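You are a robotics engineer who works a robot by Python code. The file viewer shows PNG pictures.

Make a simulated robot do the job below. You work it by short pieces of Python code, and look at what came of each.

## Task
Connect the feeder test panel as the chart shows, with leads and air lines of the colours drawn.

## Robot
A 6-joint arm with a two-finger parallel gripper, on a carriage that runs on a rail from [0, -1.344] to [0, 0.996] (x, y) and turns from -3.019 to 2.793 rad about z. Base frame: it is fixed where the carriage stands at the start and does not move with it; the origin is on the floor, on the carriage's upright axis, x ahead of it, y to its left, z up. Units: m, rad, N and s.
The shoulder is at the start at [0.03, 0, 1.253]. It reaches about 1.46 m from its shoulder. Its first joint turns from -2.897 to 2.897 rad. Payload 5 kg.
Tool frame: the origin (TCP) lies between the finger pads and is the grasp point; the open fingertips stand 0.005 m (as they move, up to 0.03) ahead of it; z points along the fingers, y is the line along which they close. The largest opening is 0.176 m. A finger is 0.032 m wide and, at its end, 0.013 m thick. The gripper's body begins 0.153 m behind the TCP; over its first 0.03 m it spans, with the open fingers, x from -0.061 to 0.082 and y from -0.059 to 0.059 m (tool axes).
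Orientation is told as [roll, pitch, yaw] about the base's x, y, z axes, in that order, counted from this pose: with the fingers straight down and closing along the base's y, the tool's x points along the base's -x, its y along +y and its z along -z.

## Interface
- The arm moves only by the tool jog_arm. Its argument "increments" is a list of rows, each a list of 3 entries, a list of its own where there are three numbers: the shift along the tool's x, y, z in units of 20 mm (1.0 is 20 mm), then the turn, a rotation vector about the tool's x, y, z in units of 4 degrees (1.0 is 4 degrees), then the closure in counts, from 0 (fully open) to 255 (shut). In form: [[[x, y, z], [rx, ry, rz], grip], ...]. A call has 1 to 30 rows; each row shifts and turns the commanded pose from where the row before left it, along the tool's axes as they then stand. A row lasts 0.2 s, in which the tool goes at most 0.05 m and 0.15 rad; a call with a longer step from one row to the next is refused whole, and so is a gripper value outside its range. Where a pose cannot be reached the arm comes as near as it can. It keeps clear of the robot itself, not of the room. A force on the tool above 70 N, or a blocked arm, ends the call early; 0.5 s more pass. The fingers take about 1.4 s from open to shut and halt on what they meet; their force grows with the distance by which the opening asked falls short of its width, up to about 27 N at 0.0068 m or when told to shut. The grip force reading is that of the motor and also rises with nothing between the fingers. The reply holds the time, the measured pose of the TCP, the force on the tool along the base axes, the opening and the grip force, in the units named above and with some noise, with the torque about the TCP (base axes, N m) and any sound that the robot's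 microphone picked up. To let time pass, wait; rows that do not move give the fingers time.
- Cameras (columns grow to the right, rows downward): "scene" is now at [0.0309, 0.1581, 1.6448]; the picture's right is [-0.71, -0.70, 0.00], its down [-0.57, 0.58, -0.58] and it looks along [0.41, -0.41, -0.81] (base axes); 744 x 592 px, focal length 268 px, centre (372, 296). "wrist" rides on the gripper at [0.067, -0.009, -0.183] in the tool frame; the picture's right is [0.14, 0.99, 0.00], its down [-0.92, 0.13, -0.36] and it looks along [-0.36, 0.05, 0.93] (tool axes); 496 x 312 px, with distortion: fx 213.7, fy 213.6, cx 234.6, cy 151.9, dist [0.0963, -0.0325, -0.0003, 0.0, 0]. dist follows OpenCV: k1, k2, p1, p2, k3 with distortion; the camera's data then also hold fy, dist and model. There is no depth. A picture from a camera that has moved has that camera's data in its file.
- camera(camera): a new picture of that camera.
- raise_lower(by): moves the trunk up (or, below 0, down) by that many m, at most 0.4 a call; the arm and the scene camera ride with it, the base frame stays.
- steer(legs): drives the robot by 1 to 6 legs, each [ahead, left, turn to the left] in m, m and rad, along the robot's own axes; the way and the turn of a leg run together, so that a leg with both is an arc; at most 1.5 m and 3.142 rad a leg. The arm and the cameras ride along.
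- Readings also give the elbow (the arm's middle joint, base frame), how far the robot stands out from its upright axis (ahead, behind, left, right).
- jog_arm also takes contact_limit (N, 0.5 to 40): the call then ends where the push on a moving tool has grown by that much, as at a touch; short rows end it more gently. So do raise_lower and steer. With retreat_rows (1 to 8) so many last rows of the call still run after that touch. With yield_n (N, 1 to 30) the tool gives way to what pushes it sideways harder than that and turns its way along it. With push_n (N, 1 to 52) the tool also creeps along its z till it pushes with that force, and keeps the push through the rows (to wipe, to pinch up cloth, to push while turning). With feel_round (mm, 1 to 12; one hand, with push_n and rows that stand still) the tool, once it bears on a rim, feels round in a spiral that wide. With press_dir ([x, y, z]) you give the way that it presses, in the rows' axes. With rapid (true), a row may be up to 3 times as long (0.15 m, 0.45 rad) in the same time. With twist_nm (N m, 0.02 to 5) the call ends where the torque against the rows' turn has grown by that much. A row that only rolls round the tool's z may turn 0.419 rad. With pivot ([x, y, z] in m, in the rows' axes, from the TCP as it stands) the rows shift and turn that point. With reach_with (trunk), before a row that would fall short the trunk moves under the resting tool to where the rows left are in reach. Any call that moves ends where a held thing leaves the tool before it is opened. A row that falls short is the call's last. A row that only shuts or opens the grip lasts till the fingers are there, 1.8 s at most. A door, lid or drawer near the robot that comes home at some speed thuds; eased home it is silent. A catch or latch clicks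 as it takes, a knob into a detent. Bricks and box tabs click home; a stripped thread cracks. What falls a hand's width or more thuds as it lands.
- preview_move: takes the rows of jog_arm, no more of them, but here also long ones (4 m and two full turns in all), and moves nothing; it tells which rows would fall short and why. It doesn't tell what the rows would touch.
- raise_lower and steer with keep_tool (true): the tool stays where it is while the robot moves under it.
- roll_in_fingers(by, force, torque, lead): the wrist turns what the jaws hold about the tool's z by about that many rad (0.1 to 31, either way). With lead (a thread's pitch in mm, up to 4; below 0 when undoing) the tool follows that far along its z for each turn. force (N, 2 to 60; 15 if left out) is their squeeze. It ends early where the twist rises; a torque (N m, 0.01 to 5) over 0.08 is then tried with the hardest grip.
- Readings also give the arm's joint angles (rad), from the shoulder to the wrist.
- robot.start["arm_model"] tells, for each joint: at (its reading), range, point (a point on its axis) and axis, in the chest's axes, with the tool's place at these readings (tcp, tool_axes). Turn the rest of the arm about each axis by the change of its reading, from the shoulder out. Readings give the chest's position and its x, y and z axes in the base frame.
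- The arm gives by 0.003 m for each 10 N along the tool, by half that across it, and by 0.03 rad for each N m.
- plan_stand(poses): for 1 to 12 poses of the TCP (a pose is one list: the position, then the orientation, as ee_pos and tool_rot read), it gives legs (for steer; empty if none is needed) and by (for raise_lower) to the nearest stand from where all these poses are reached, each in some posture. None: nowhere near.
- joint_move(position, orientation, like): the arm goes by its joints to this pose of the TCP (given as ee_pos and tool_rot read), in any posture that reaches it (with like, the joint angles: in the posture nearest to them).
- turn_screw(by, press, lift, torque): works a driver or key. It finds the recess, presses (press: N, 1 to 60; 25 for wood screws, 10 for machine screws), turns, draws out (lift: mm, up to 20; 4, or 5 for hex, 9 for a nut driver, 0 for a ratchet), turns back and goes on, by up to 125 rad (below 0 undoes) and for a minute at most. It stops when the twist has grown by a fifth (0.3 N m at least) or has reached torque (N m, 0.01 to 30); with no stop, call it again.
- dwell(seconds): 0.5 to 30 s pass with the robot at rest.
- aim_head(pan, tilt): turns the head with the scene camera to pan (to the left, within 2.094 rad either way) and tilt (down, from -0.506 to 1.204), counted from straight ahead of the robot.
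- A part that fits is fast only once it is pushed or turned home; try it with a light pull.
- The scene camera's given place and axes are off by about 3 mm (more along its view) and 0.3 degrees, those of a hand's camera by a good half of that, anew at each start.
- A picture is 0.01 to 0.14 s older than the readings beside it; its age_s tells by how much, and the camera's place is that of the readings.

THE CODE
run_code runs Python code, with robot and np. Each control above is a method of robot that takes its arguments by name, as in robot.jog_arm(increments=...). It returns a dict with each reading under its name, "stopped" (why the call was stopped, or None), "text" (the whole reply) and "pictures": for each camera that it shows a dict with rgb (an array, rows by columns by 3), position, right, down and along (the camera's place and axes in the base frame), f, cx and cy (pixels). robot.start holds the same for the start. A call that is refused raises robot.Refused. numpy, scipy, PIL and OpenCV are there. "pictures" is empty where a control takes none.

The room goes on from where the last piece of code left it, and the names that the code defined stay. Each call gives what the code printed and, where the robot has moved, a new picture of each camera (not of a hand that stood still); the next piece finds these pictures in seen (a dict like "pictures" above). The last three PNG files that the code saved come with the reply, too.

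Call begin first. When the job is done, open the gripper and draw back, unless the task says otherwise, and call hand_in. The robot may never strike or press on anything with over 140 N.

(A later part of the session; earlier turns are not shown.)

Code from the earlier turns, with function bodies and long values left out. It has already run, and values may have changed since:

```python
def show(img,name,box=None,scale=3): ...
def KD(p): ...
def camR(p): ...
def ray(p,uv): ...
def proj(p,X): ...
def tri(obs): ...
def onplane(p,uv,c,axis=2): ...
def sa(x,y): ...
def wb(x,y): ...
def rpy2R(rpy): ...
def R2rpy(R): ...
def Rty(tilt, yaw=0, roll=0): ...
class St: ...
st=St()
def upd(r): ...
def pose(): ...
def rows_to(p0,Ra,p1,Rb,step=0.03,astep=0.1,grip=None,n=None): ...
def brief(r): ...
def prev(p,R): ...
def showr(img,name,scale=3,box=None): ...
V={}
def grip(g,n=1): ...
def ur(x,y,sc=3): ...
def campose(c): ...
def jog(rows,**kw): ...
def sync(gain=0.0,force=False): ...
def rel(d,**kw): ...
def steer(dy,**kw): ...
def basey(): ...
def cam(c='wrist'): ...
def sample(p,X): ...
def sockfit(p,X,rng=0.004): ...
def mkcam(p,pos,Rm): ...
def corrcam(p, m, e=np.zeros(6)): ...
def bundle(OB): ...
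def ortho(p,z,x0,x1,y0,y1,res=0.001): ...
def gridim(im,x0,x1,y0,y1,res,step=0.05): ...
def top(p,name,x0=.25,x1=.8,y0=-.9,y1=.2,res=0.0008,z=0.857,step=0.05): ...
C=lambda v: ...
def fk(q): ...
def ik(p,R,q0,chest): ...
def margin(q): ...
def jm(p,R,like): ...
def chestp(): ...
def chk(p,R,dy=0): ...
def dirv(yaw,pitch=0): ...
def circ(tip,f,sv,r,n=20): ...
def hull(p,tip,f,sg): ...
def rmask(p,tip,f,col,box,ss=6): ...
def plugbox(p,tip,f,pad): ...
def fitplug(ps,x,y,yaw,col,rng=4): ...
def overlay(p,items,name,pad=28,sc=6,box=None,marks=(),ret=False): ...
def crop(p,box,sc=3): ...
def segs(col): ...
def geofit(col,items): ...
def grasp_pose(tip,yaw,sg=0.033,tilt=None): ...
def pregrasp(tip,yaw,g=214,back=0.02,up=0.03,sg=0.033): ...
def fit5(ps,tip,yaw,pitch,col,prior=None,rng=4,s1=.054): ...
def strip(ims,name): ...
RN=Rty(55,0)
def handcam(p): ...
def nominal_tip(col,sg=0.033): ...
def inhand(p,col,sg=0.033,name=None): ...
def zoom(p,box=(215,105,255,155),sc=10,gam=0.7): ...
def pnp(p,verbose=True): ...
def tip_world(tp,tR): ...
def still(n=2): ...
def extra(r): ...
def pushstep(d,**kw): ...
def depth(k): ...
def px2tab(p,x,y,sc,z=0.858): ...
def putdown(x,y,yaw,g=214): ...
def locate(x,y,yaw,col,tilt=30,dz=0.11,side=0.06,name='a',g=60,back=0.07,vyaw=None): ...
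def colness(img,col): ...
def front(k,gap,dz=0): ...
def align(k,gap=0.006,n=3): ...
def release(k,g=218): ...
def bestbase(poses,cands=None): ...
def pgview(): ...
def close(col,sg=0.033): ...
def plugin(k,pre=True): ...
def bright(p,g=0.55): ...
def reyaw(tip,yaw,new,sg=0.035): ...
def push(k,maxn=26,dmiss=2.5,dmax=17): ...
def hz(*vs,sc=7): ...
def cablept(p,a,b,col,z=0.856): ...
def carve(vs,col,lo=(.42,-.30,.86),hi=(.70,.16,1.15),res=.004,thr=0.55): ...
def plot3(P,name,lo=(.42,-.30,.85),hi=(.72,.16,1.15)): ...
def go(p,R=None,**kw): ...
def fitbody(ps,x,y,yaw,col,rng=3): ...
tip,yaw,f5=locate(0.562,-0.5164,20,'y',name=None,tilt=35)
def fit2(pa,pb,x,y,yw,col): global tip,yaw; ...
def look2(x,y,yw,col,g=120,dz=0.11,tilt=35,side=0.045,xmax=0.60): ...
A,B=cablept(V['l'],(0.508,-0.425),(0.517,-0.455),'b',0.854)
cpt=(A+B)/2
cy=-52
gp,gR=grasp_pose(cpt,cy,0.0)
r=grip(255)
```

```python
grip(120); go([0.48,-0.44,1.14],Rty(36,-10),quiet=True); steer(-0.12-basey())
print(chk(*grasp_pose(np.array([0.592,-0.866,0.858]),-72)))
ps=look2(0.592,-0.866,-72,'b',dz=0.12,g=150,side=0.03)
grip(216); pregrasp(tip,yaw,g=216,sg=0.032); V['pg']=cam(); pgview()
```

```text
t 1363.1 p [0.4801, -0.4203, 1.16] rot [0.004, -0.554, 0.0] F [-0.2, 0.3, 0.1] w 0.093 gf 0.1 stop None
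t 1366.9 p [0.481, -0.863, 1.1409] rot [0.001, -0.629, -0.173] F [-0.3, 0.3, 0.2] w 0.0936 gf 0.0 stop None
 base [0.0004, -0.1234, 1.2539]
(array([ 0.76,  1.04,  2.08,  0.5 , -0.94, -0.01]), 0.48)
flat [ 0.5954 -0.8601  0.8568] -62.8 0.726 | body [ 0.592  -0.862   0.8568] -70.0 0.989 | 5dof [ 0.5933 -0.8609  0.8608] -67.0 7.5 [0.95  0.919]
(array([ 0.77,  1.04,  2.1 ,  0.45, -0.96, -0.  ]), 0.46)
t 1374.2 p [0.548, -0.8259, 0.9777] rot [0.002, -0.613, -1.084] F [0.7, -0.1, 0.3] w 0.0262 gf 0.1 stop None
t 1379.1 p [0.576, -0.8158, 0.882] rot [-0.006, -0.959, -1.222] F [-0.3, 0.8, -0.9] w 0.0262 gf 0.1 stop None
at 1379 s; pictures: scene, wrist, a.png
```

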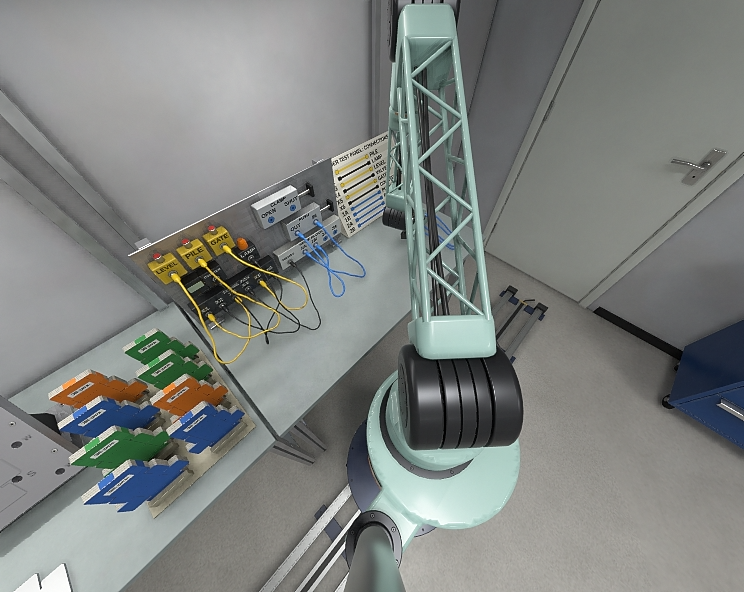

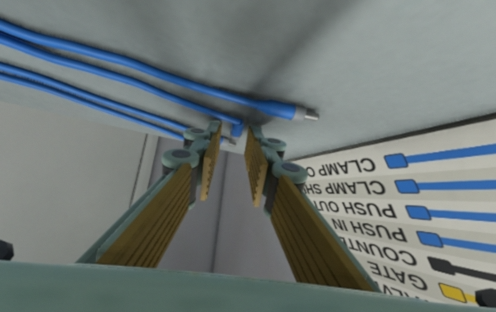

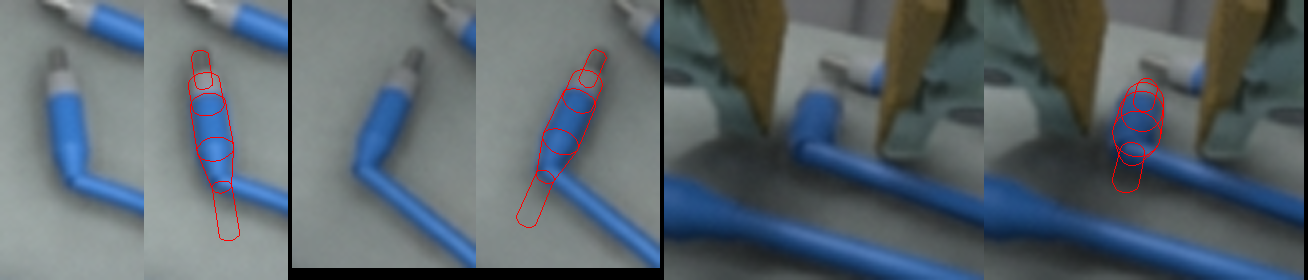

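```python
close('b',0.032)
rel([0,0.005,0.05],step=0.012,quiet=True)
go([0.58,-0.80,1.10],Rty(55,-30),step=0.012,astep=0.06,quiet=True)
go([0.60,-0.72,1.27],RN,step=0.012,astep=0.06,quiet=True); ims=[crop(cam('scene'),(340,140,500,300),2.5)]
steer(0.25); ims.append(crop(cam('scene'),(340,140,500,300),2.5))
go([0.56,-0.47,1.12],RN,step=0.012,quiet=True); go([0.58,-0.50,1.0],RN,step=0.012,quiet=True); ims.append(crop(cam('scene'),(340,140,500,300),2.5))
strip(ims,'a')
```

```text
t 1380.4 p [0.575, -0.8164, 0.8833] rot [-0.007, -0.957, -1.214] F [0.6, -0.7, 0.5] w 0.012 gf 26.3 stop None
 dz -0.4
t 1391.7 p [0.5988, -0.4759, 1.2696] rot [-0.003, -0.961, 0.007] F [0.4, 0.5, -1.0] w 0.012 gf 26.4 stop None
 base [0.0002, 0.1218, 1.2526]
at 1399 s; pictures: scene, wrist, a.png
```

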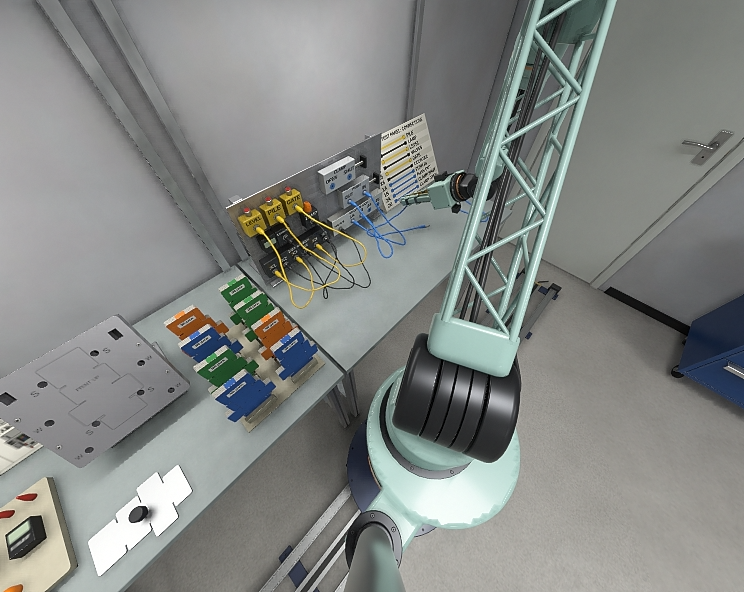

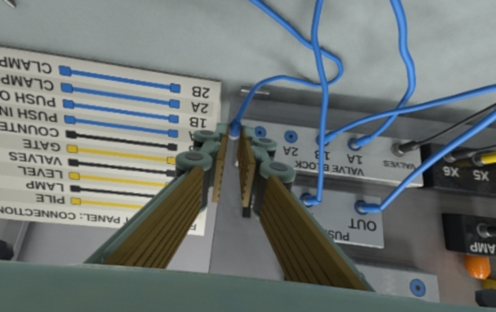

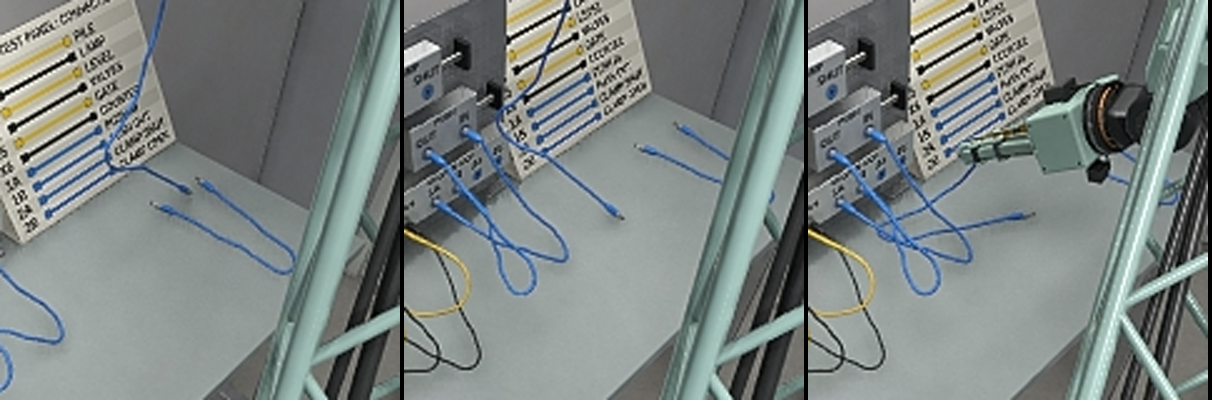

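```python
go([0.55,-0.62,1.05],RN,step=0.012,quiet=True,contact_limit=5)
go([0.58,-0.62,1.46],RN,step=0.015,quiet=True)
go([0.70,-0.60,1.44],RN,step=0.008,quiet=True); upd(robot.dwell(seconds=2))
ims=[]
for i,P in enumerate(([0.71,-0.60,1.37],[0.66,-0.595,1.34],[0.58,-0.585,1.29],[0.50,-0.57,1.21],[0.44,-0.55,1.11],[0.49,-0.53,1.04],[0.57,-0.51,0.995])):
    go(P,RN,step=0.01,quiet=True)
    if i in(0,2,4,6): ims.append(crop(cam('scene'),(340,110,490,290),2))
strip(ims,'a')
```

```text
at 1436 s; pictures: scene, wrist, a.png
```

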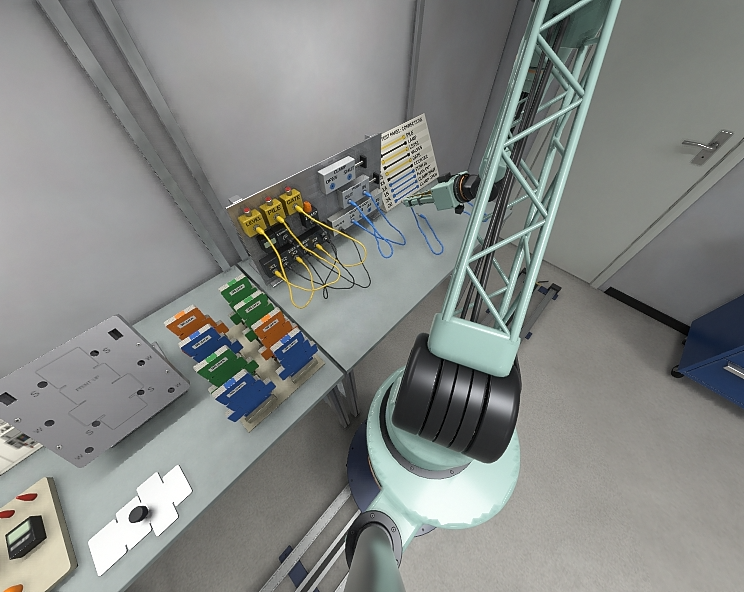

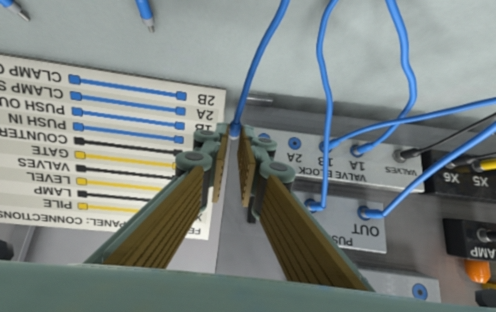

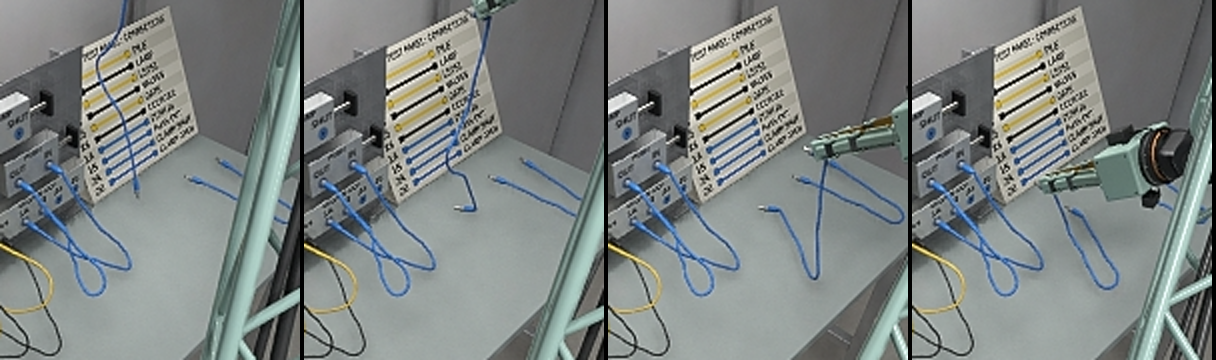

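```python
go([0.62,-0.47,0.975],RN,step=0.008,quiet=True,contact_limit=5)
r=go(front('2A',0.03,0.008),RN,step=0.006,contact_limit=5); V['h1']=cam(); print(extra(still()))
strip([zoom(V['gr'],sc=6),zoom(V['h1'],sc=6),crop(cam('scene'),(320,150,470,270),3)],'a')
```

```text
t 1442.5 p [0.6311, -0.408, 0.9696] rot [-0.001, -0.957, -0.003] F [0.4, -0.1, -0.1] w 0.012 gf 26.8 stop None
['mean force: [-0.02, -0.13, 0.01]']
at 1443 s; pictures: scene, wrist, a.png
```

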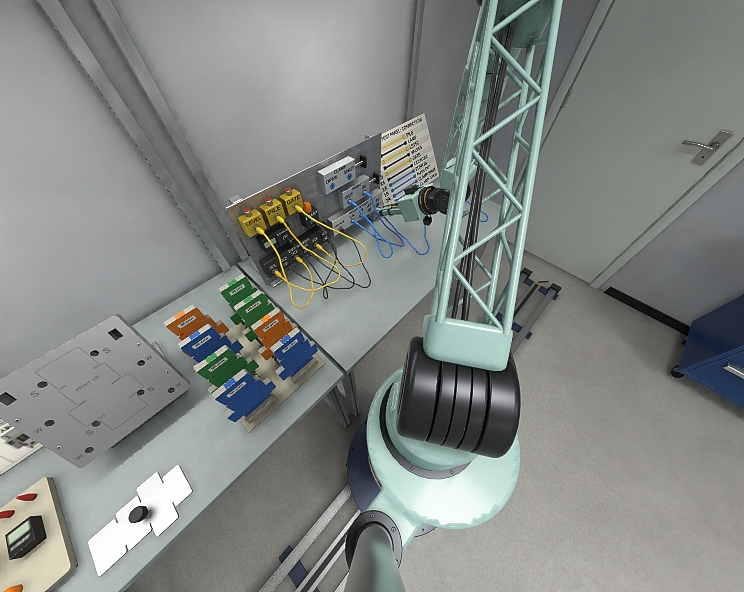

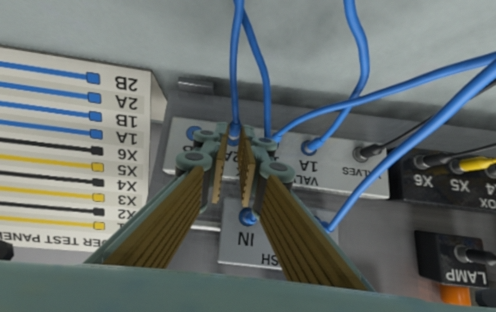

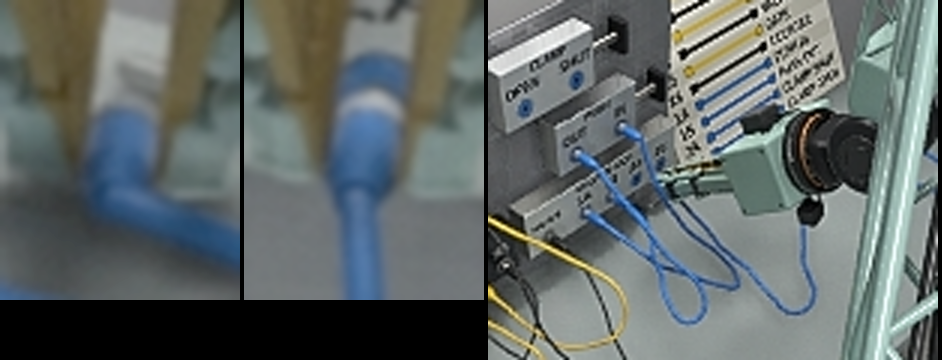

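```python
if plugin('2A',pre=False):
    go([0.64,-0.42,1.0],RN,quiet=True,step=0.008,contact_limit=5); go([0.60,-0.50,1.02],RN,quiet=True,step=0.008,contact_limit=5)
    go([0.52,-0.58,1.06],Rty(30,0),quiet=True); grip(80); V['l']=cam(); top(V['l'],'b',.42,.74,-.85,-.35,0.0008)
hz('al','in',sc=5)
```

```text
align err mm [-0.9  0.6  0.6] rot [-0.2 -0.3  0.2]
 push -3.8:0 -1.8:3 -0.3:3 0.6:4 2.6:4 4.2:7 6.0:10 6.7:10 8.4:9['heard: snap'] 9.8:12 9.8:16 lat [ 0.7 -1.1]
 pull test: F [ 2.96 -0.79 -0.51] moved mm 0.2 []
RESULT 2A True
t 1467.8 p [0.5204, -0.5786, 1.0614] rot [0.002, -0.53, -0.001] F [0.5, -0.7, -0.6] w 0.1199 gf 0.0 stop None
at 1468 s; pictures: scene, wrist, b.png, a.png
```

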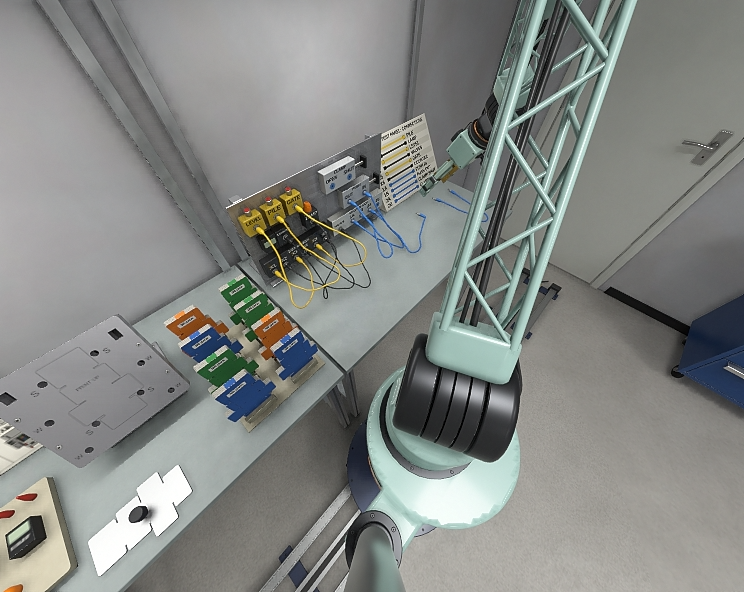

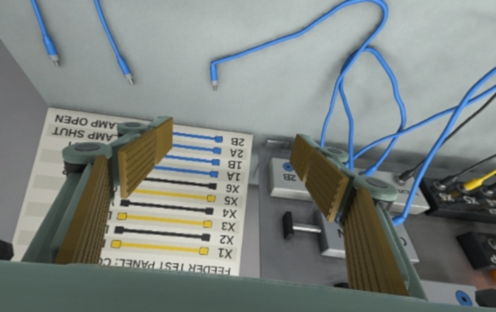

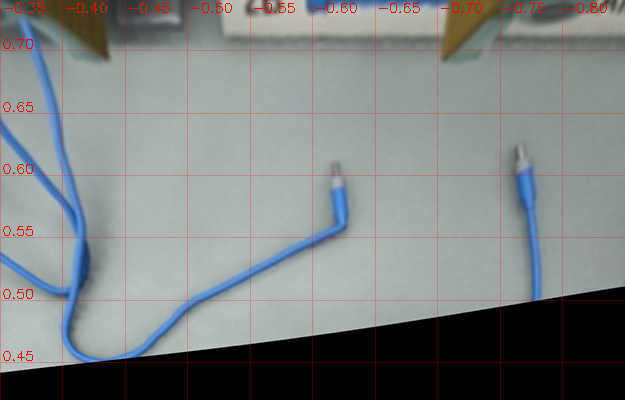

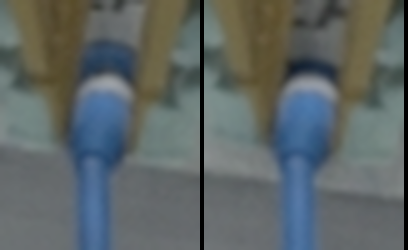

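```python
ps=look2(0.609,-0.618,7,'b',dz=0.11,g=150,side=0.04)
grip(216); pregrasp(tip,yaw,g=216,sg=0.032); V['pg']=cam(); pgview()
```

```text
flat [ 0.6068 -0.6237  0.8568] -2.6 0.71 | body [ 0.6071 -0.6193  0.8568] 5.6 0.964 | 5dof [ 0.6079 -0.6209  0.8588] 2.1 7.0 [0.9   0.966]
(array([ 1.25,  1.12,  1.66, -1.61, -0.93,  0.45]), 0.91)
t 1471.8 p [0.5643, -0.6635, 0.968] rot [0.003, -0.61, 0.292] F [-0.1, -1.3, 0.2] w 0.0263 gf 0.0 stop None
t 1476.2 p [0.5604, -0.6243, 0.8824] rot [-0.004, -0.959, 0.105] F [-0.1, -0.4, 0.5] w 0.0263 gf 0.1 stop None
at 1476 s; pictures: scene, wrist, a.png
```

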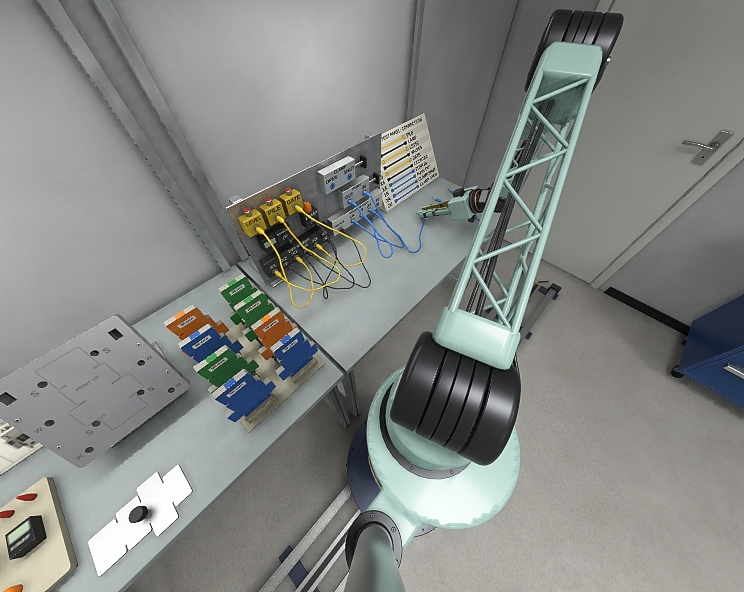

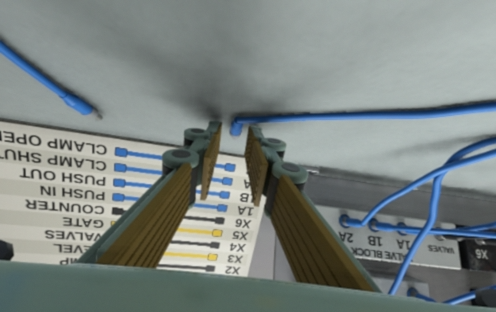

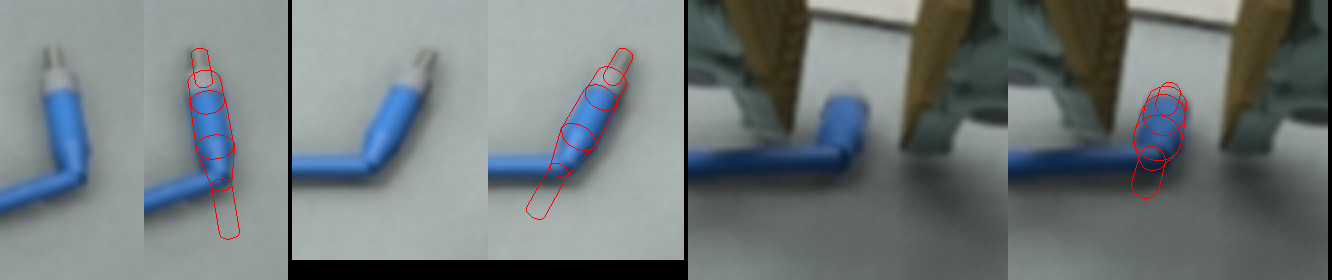

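```python
close('b',0.032)
rel([-0.005,0,0.04],step=0.012,quiet=True)
go([0.56,-0.55,1.06],RN,step=0.012,quiet=True); go([0.57,-0.47,1.16],RN,step=0.012,quiet=True)
steer(0.155,contact_limit=6)
if plugin('SHUT'):
    go([0.56,-0.32,1.23],Rty(50,0),quiet=True,step=0.015); go([0.47,-0.46,1.22],Rty(32,0),quiet=True); grip(40); V['l']=cam(); showr(V['l']['rgb'],'b',2)
hz('gr','h1','al','in',sc=5)
```

```text
t 1476.9 p [0.5603, -0.6243, 0.8825] rot [-0.006, -0.96, 0.097] F [0.2, -0.3, -0.4] w 0.0119 gf 26.1 stop None
 dz -0.1
t 1488.0 p [0.5705, -0.3156, 1.1605] rot [0.0, -0.957, -0.003] F [0.6, -0.4, -0.1] w 0.0119 gf 26.2 stop None
 base [-0.0, 0.276, 1.2535]
 align err mm [ 0.2  0.1 -0.2] rot [ 0.1  0.1 -0.1]
 push -4.0:-0 -2.7:-0 -1.0:0 1.4:1 2.9:2 4.7:3 6.4:4 6.2:6 7.7:8 9.7:12 11.8:9['heard: snap'] 12.8:10 12.5:14 12.8:17 lat [0.8 0.4]
 pull test: F [ 3.24 -0.31 -0.16] moved mm -0.0 []
RESULT SHUT True
t 1513.6 p [0.4703, -0.4585, 1.2216] rot [-0.002, -0.553, 0.003] F [0.0, -0.1, -0.4] w 0.1483 gf 0.0 stop None
at 1514 s; pictures: scene, wrist, b.png, a.png
```

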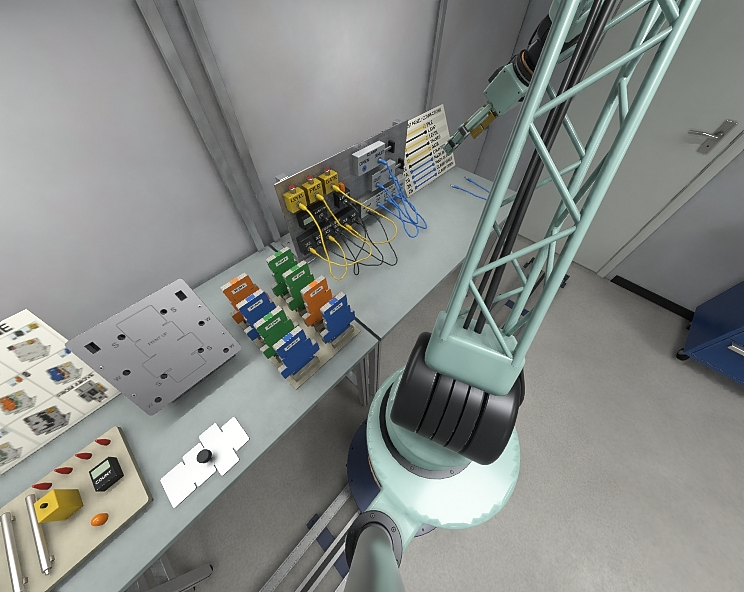

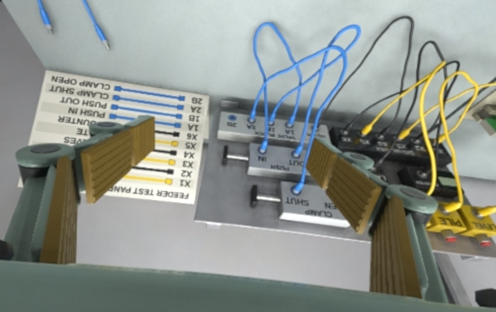

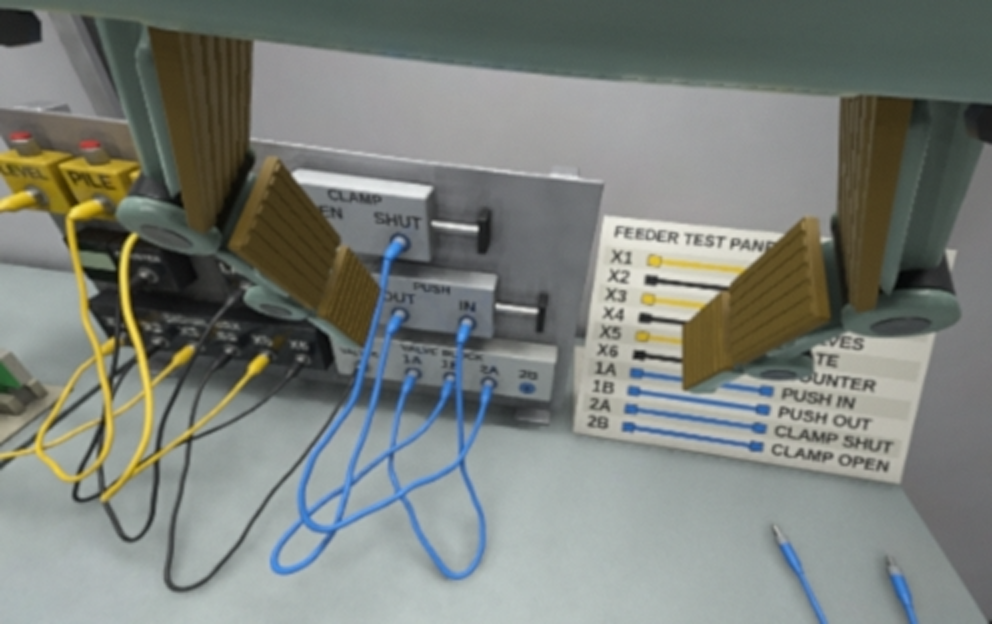

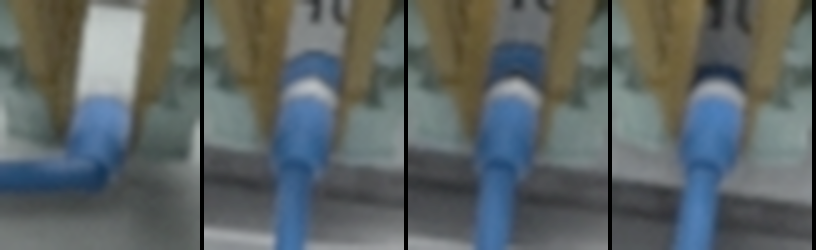

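```python
grip(120); go([0.48,-0.46,1.18],Rty(36,0),quiet=True); steer(-0.05-basey())
ps=look2(0.621,-0.765,8,'b',dz=0.11,g=150,side=0.04)
grip(216); pregrasp(tip,yaw,g=216,sg=0.032); V['pg']=cam(); pgview()
```

```text
t 1514.6 p [0.4703, -0.4585, 1.2216] rot [-0.002, -0.553, 0.003] F [0.2, 0.7, 0.2] w 0.0929 gf 0.0 stop None
t 1517.9 p [0.4791, -0.785, 1.1805] rot [-0.003, -0.628, -0.003] F [0.9, 0.2, 0.0] w 0.0929 gf 0.1 stop None
 base [0.0003, -0.0484, 1.2525]
flat [ 0.6219 -0.7658  0.8568] 9.7 0.986 | body [ 0.6219 -0.7657  0.8568] 9.9 0.981 | 5dof [ 0.6206 -0.766   0.859 ] 9.8 1.1 [0.995 0.99 ]
(array([ 1.23,  1.12,  1.64, -1.67, -0.95,  0.46]), 0.92)
t 1523.7 p [0.5769, -0.8117, 0.9699] rot [-0.002, -0.609, 0.314] F [-0.3, 0.9, 1.0] w 0.0271 gf 0.1 stop None
t 1528.1 p [0.5751, -0.7753, 0.8833] rot [-0.007, -0.958, 0.171] F [0.6, 0.6, -0.3] w 0.0271 gf 0.0 stop None
at 1528 s; pictures: scene, wrist, a.png
```

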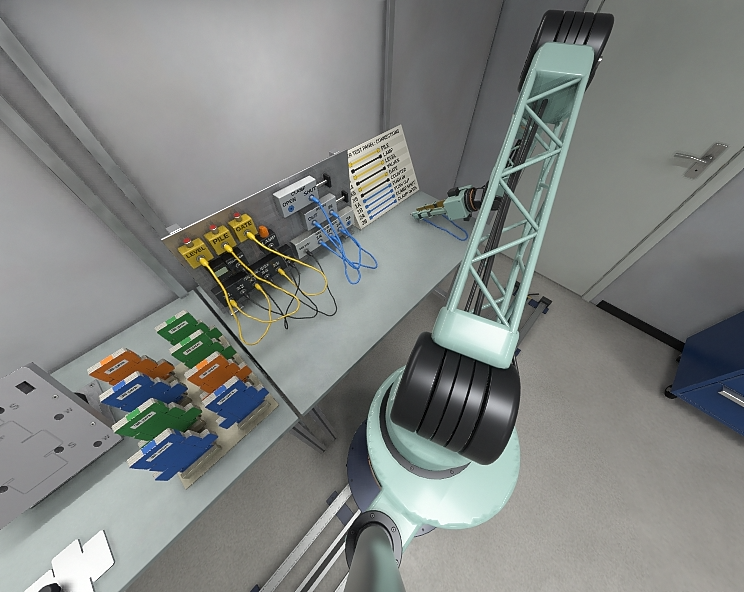

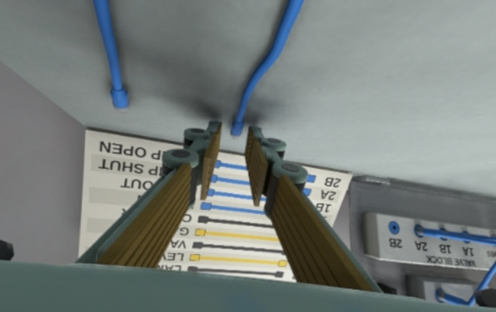

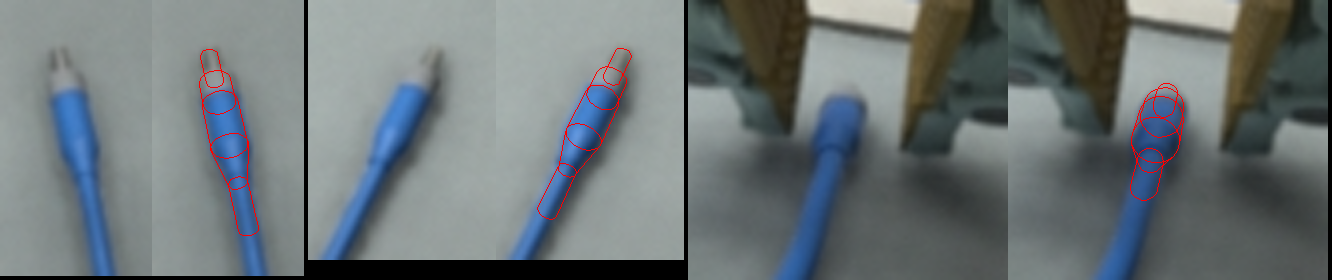

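```python
close('b',0.032)
rel([0,0,0.05],step=0.012,quiet=True)
go([0.55,-0.78,1.20],RN,step=0.015,quiet=True); go([0.58,-0.78,1.46],RN,step=0.015,quiet=True)
steer(0.14); go([0.70,-0.635,1.44],RN,step=0.008,quiet=True); upd(robot.dwell(seconds=2))
ims=[]
for i,P in enumerate(([0.71,-0.635,1.37],[0.66,-0.63,1.34],[0.58,-0.62,1.29],[0.50,-0.605,1.21],[0.44,-0.585,1.11],[0.49,-0.56,1.04],[0.57,-0.54,0.995])):
    go(P,RN,step=0.01,quiet=True)
    if i in(0,2,4,6): ims.append(crop(cam('scene'),(340,110,490,290),2))
strip(ims,'a')
```

```text
t 1528.8 p [0.575, -0.7754, 0.8832] rot [-0.007, -0.957, 0.18] F [0.4, -0.2, 0.3] w 0.012 gf 26.6 stop None
 dz -0.7
t 1540.4 p [0.5791, -0.6418, 1.4602] rot [-0.006, -0.961, 0.006] F [0.6, 0.4, -0.9] w 0.012 gf 26.4 stop None
 base [-0.0007, 0.0914, 1.2536]
at 1566 s; pictures: scene, wrist, a.png
```

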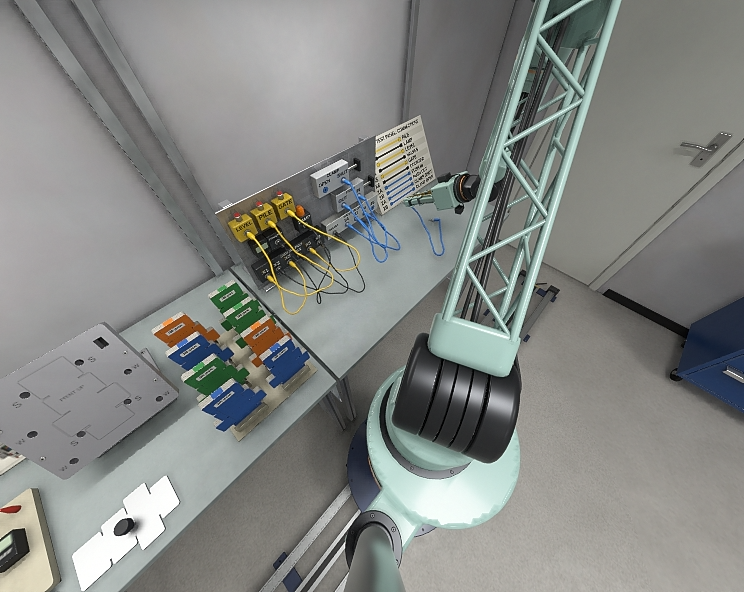

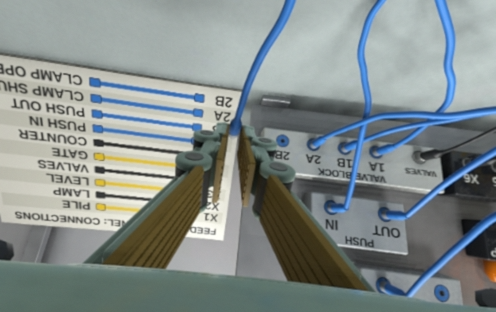

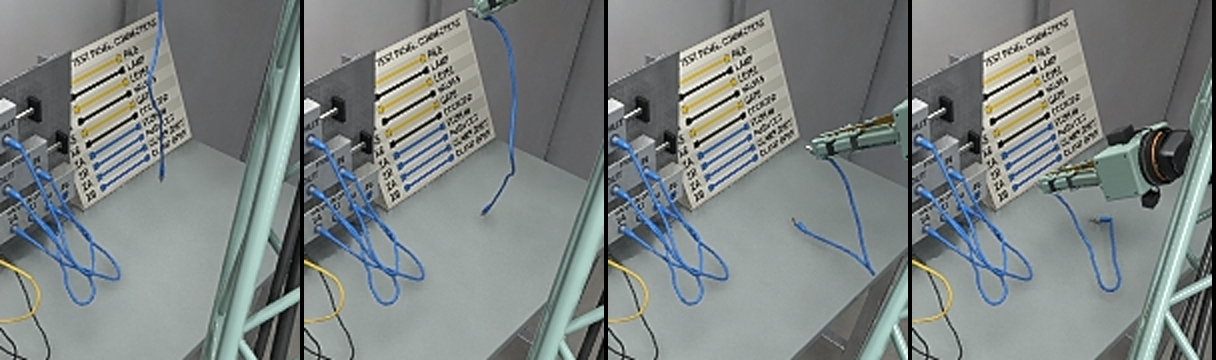

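```python
go([0.61,-0.47,0.975],RN,step=0.008,quiet=True,contact_limit=5)
if plugin('2B'):
    go([0.60,-0.50,1.03],RN,quiet=True,step=0.01,contact_limit=5)
    go([0.50,-0.60,1.06],Rty(28,0),quiet=True); grip(80); V['l']=cam(); top(V['l'],'b',.42,.74,-.8,-.4,0.0007)
hz('gr','h1','al','in',sc=5)
```

```text
align err mm [ 0.7  0.4 -0.1] rot [ 0.  -0.1 -0.3]
 push -4.0:0 -1.7:-0 -1.6:2 -0.2:5 3.0:2(2,-0) 4.1:3 5.2:3 6.7:6 7.3:9 7.7:11 10.5:10['heard: snap'] 13.0:10 12.8:14 12.9:16 lat [ 0.8 -0. ]
 pull test: F [ 3.4  -0.87 -2.48] moved mm -0.8 []
RESULT 2B True
t 1597.5 p [0.5002, -0.6003, 1.0607] rot [-0.001, -0.49, 0.003] F [0.6, -0.2, 0.0] w 0.1208 gf 0.1 stop None
at 1598 s; pictures: scene, wrist, b.png, a.png
```

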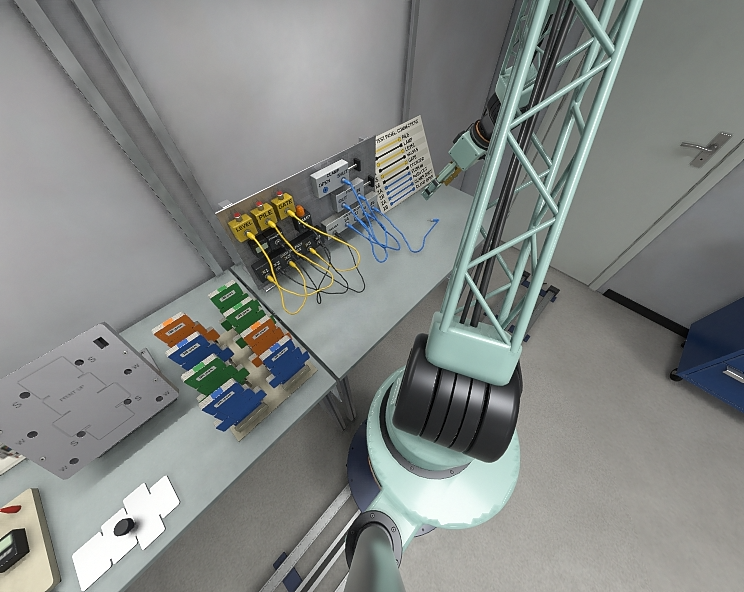

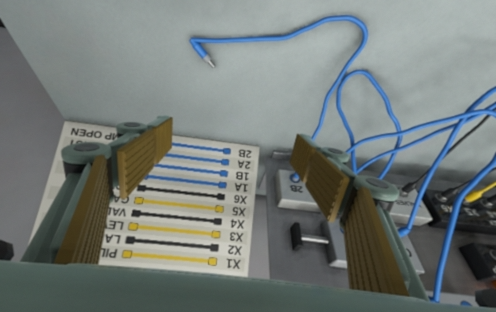

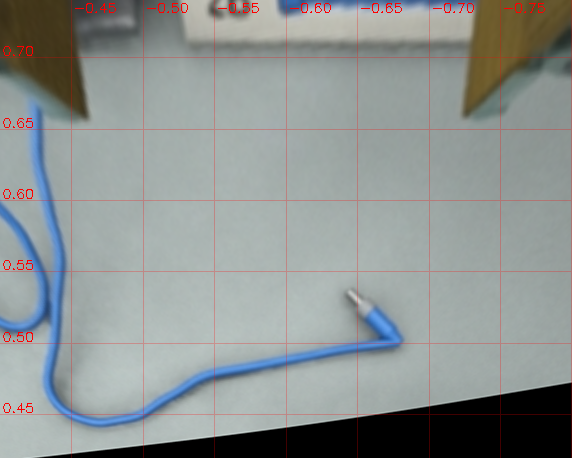

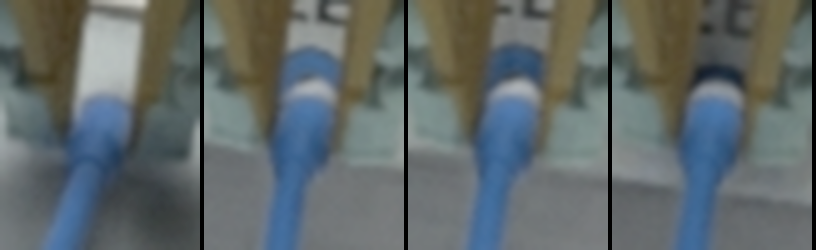

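```python
go([0.46,-0.61,1.0],Rty(36,-40),quiet=True,grip=180); still(1); V['l']=cam()
A,B=cablept(V['l'],(0.491,-0.60),(0.496,-0.63),'b',0.854); cpt=(A+B)/2; print(A,B)
cy=-58; gp,gR=grasp_pose(cpt,cy,0.0); gp[2]=0.882; print(chk(gp,gR))
grip(214); go(gp-0.015*dirv(cy)+[0,0,0.03],gR,quiet=True,step=0.02); go(gp+[0,0,0.007],gR,quiet=True,step=0.01,contact_limit=5); go(gp,gR,step=0.003,contact_limit=4,gain=0); V['pg']=cam()
r=grip(255)
if 0.001<r['gripper_width']<0.009:
    go(st.cp+[0,0,0.07],step=0.01,quiet=True)
    go([0.585,-0.595,0.955],Rty(55,-25),step=0.01,astep=0.05,quiet=True); V['h1']=cam()
    for P in ([0.595,-0.598,0.945],[0.58,-0.592,0.93],[0.56,-0.585,0.905],[0.55,-0.58,0.886]): go(P,step=0.006,quiet=True)
    grip(222); rel([-0.01,0,0.04],quiet=True,step=0.012)
    go([0.54,-0.61,1.03],Rty(32,-5),quiet=True,grip=120); still(1); V['l']=cam(); top(V['l'],'b',.5,.72,-.75,-.45,0.0006)
```

```text
[ 0.4873 -0.6006  0.854 ] [ 0.4929 -0.6305  0.854 ]
(array([ 0.99,  1.04,  2.26,  0.02, -1.11,  0.  ]), 0.31)
t 1600.7 p [0.4598, -0.6109, 1.0] rot [0.001, -0.627, -0.698] F [-0.4, -0.2, -0.4] w 0.0279 gf 0.0 stop None
t 1605.6 p [0.4827, -0.6029, 0.882] rot [0.002, -0.963, -1.011] F [0.4, 0.3, -0.1] w 0.0279 gf 0.1 stop None
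t 1606.3 p [0.4829, -0.6026, 0.882] rot [0.002, -0.963, -1.011] F [-0.7, -0.6, 0.6] w 0.0037 gf 26.1 stop None
t 1618.8 p [0.5498, -0.5816, 0.8852] rot [-0.005, -0.955, -0.437] F [0.0, -1.0, 0.1] w 0.0223 gf 0.0 stop None
at 1622 s; pictures: scene, wrist, b.png
```

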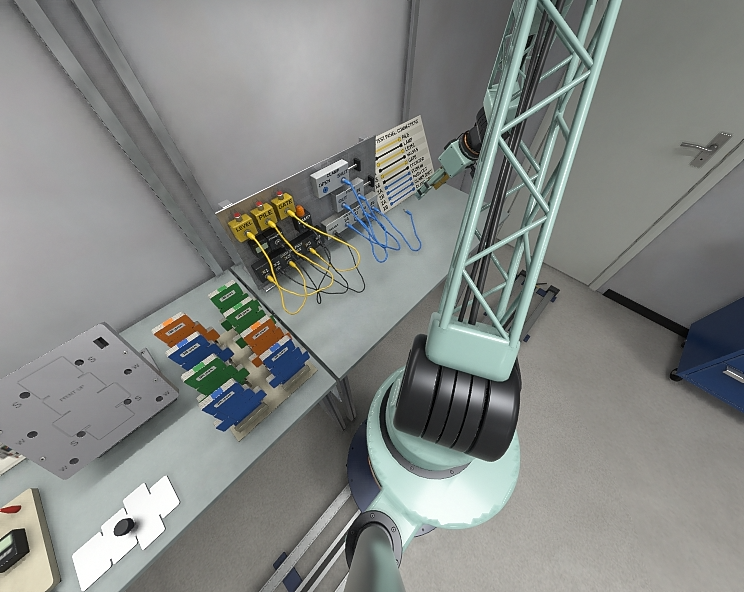

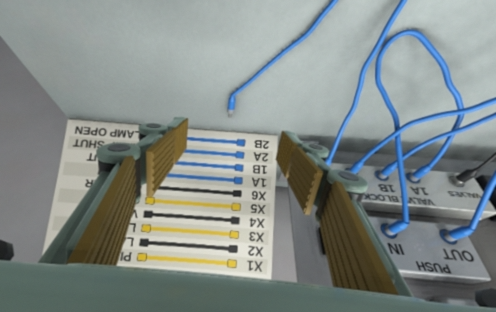

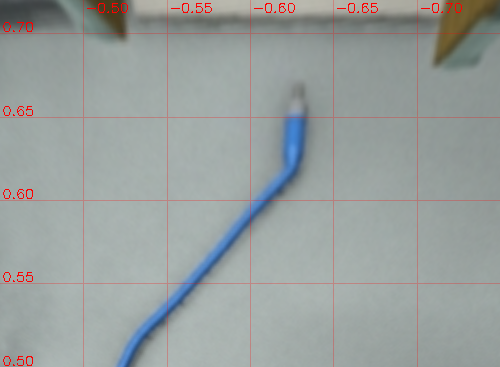

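```python
ps=look2(0.668,-0.629,-5,'b',dz=0.12,g=150,side=0.035)
grip(216); pregrasp(tip,yaw,g=216,sg=0.032); V['pg']=cam(); pgview()
```

```text
flat [ 0.6652 -0.6346  0.8568] -16.3 0.862 | body [ 0.6668 -0.6285  0.8568] -5.3 0.989 | 5dof [ 0.6668 -0.6299  0.8582] -7.9 3.7 [0.975 0.981]
(array([ 1.14,  1.09,  1.8 , -1.24, -0.85,  0.3 ]), 0.77)
t 1626.2 p [0.6003, -0.6589, 0.9785] rot [-0.003, -0.611, 0.089] F [0.2, -0.3, 0.2] w 0.0269 gf 0.2 stop None
t 1630.4 p [0.6206, -0.6246, 0.8827] rot [-0.001, -0.964, -0.089] F [0.0, -0.3, -1.4] w 0.0269 gf 0.0 stop None
at 1630 s; pictures: scene, wrist, a.png
```

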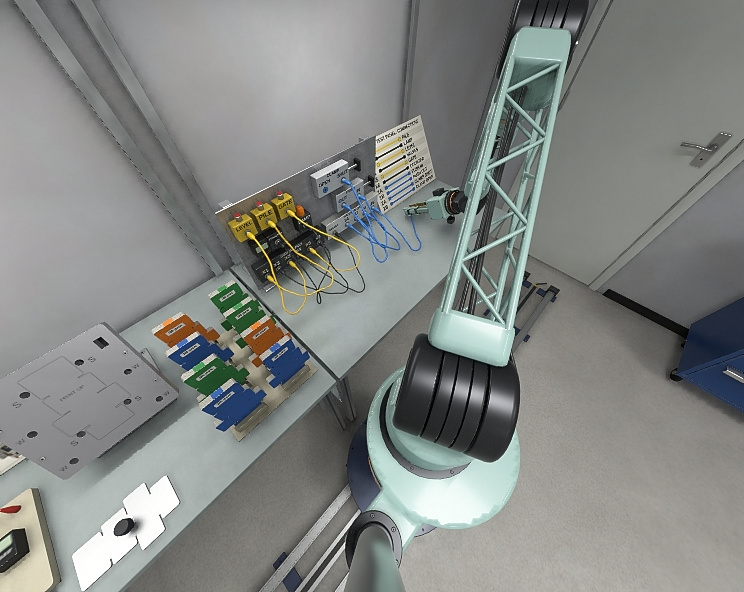

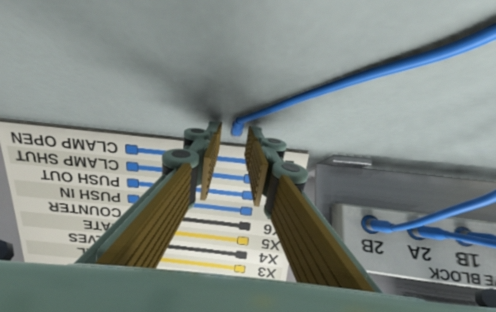

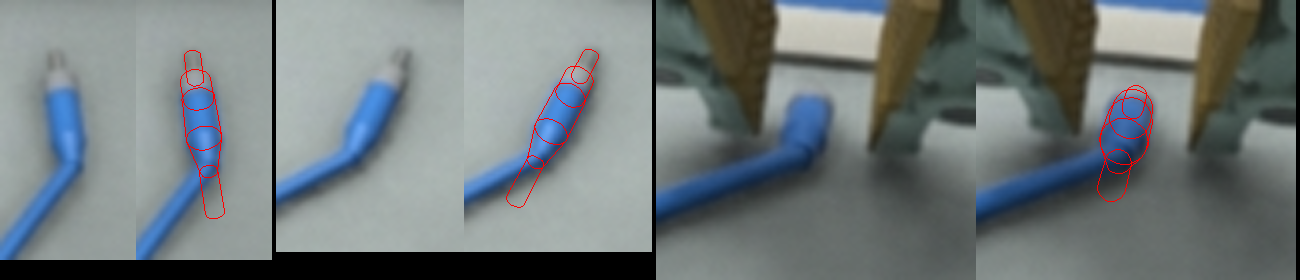

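```python
close('b',0.032)
rel([-0.01,0,0.04],step=0.012,quiet=True)
go([0.59,-0.57,1.06],RN,step=0.012,quiet=True); go([0.59,-0.48,1.195],RN,step=0.012,quiet=True)
r=steer(0.245,contact_limit=6)
if not r['stopped'] and plugin('OPEN'):
    go([0.56,-0.235,1.24],Rty(50,0),quiet=True,step=0.015); go([0.45,-0.33,1.25],Rty(32,0),quiet=True); grip(0); V['l']=cam(); showr(V['l']['rgb'],'b',2.5)
hz('gr','h1','al','in',sc=5)
```

```text
t 1631.1 p [0.6193, -0.6253, 0.8829] rot [-0.001, -0.964, -0.089] F [-0.1, 0.2, 0.2] w 0.0118 gf 26.0 stop None
 dz -0.5
t 1644.5 p [0.5908, -0.2355, 1.1951] rot [0.002, -0.961, 0.002] F [-0.1, 0.5, -0.7] w 0.0118 gf 26.6 stop None
 base [0.0002, 0.338, 1.254]
 align err mm [-0.7 -0.   0.1] rot [ 0.1 -0.4  0.1]
 push -3.4:0 -1.8:0 -0.1:2 -0.5:8 lat [0.3 0.1]
RESULT OPEN False
at 1652 s; pictures: scene, wrist, a.png
```

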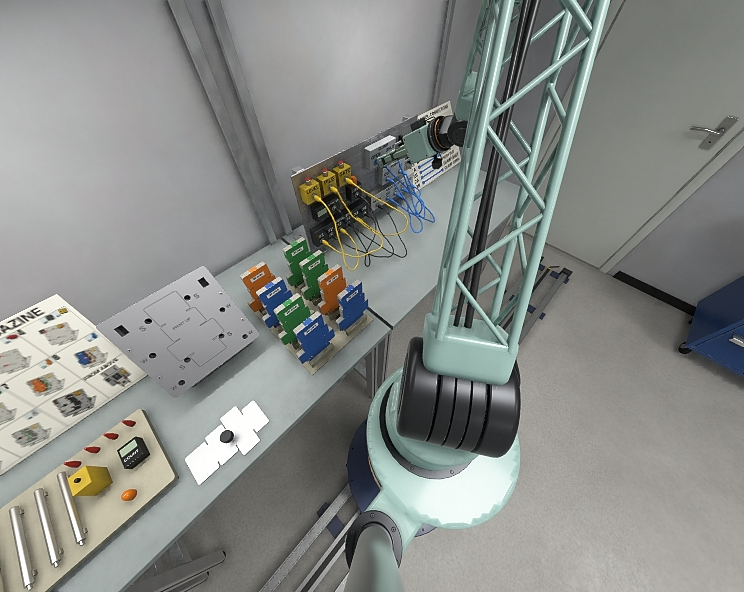

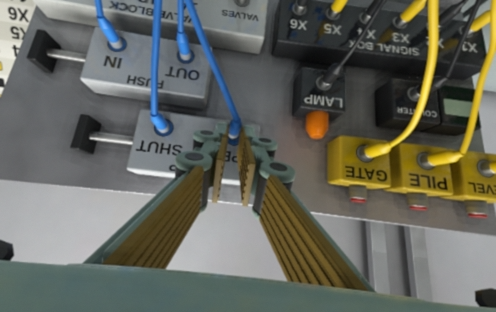

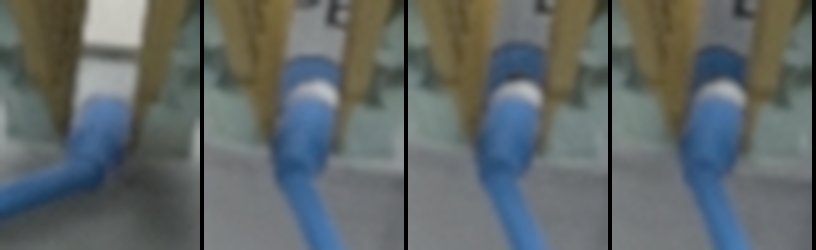

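```python
pushstep([-0.010,0,0])
st.tipT=st.tipT+RN.T@np.array([0,-0.0013,-0.0002])
if plugin('OPEN',pre=False):
    go([0.56,-0.235,1.24],Rty(50,0),quiet=True,step=0.015); go([0.45,-0.33,1.25],Rty(32,0),quiet=True); grip(0); V['l']=cam(); showr(V['l']['rgb'],'b',2.5)
hz('al','in',sc=5)
```

```text
align err mm [-0.7  0.6  1.2] rot [ 0.1 -0.3  0.2]
 push -3.4:-0 -1.6:1 0.2:0 2.7:1 2.4:3 5.6:3 6.2:4 7.3:7 8.2:9 9.3:13 11.3:10 14.2:10['heard: snap'] 12.7:13 13.5:17 13.6:19 15.5:19 lat [-0.2  0.1]
 pull test: F [ 5.16 -3.15  0.12] moved mm 0.0 []
RESULT OPEN True
t 1680.8 p [0.45, -0.3303, 1.2494] rot [-0.001, -0.558, 0.003] F [0.5, 0.2, -0.2] w 0.1755 gf 0.1 stop None
at 1681 s; pictures: scene, wrist, b.png, a.png
```

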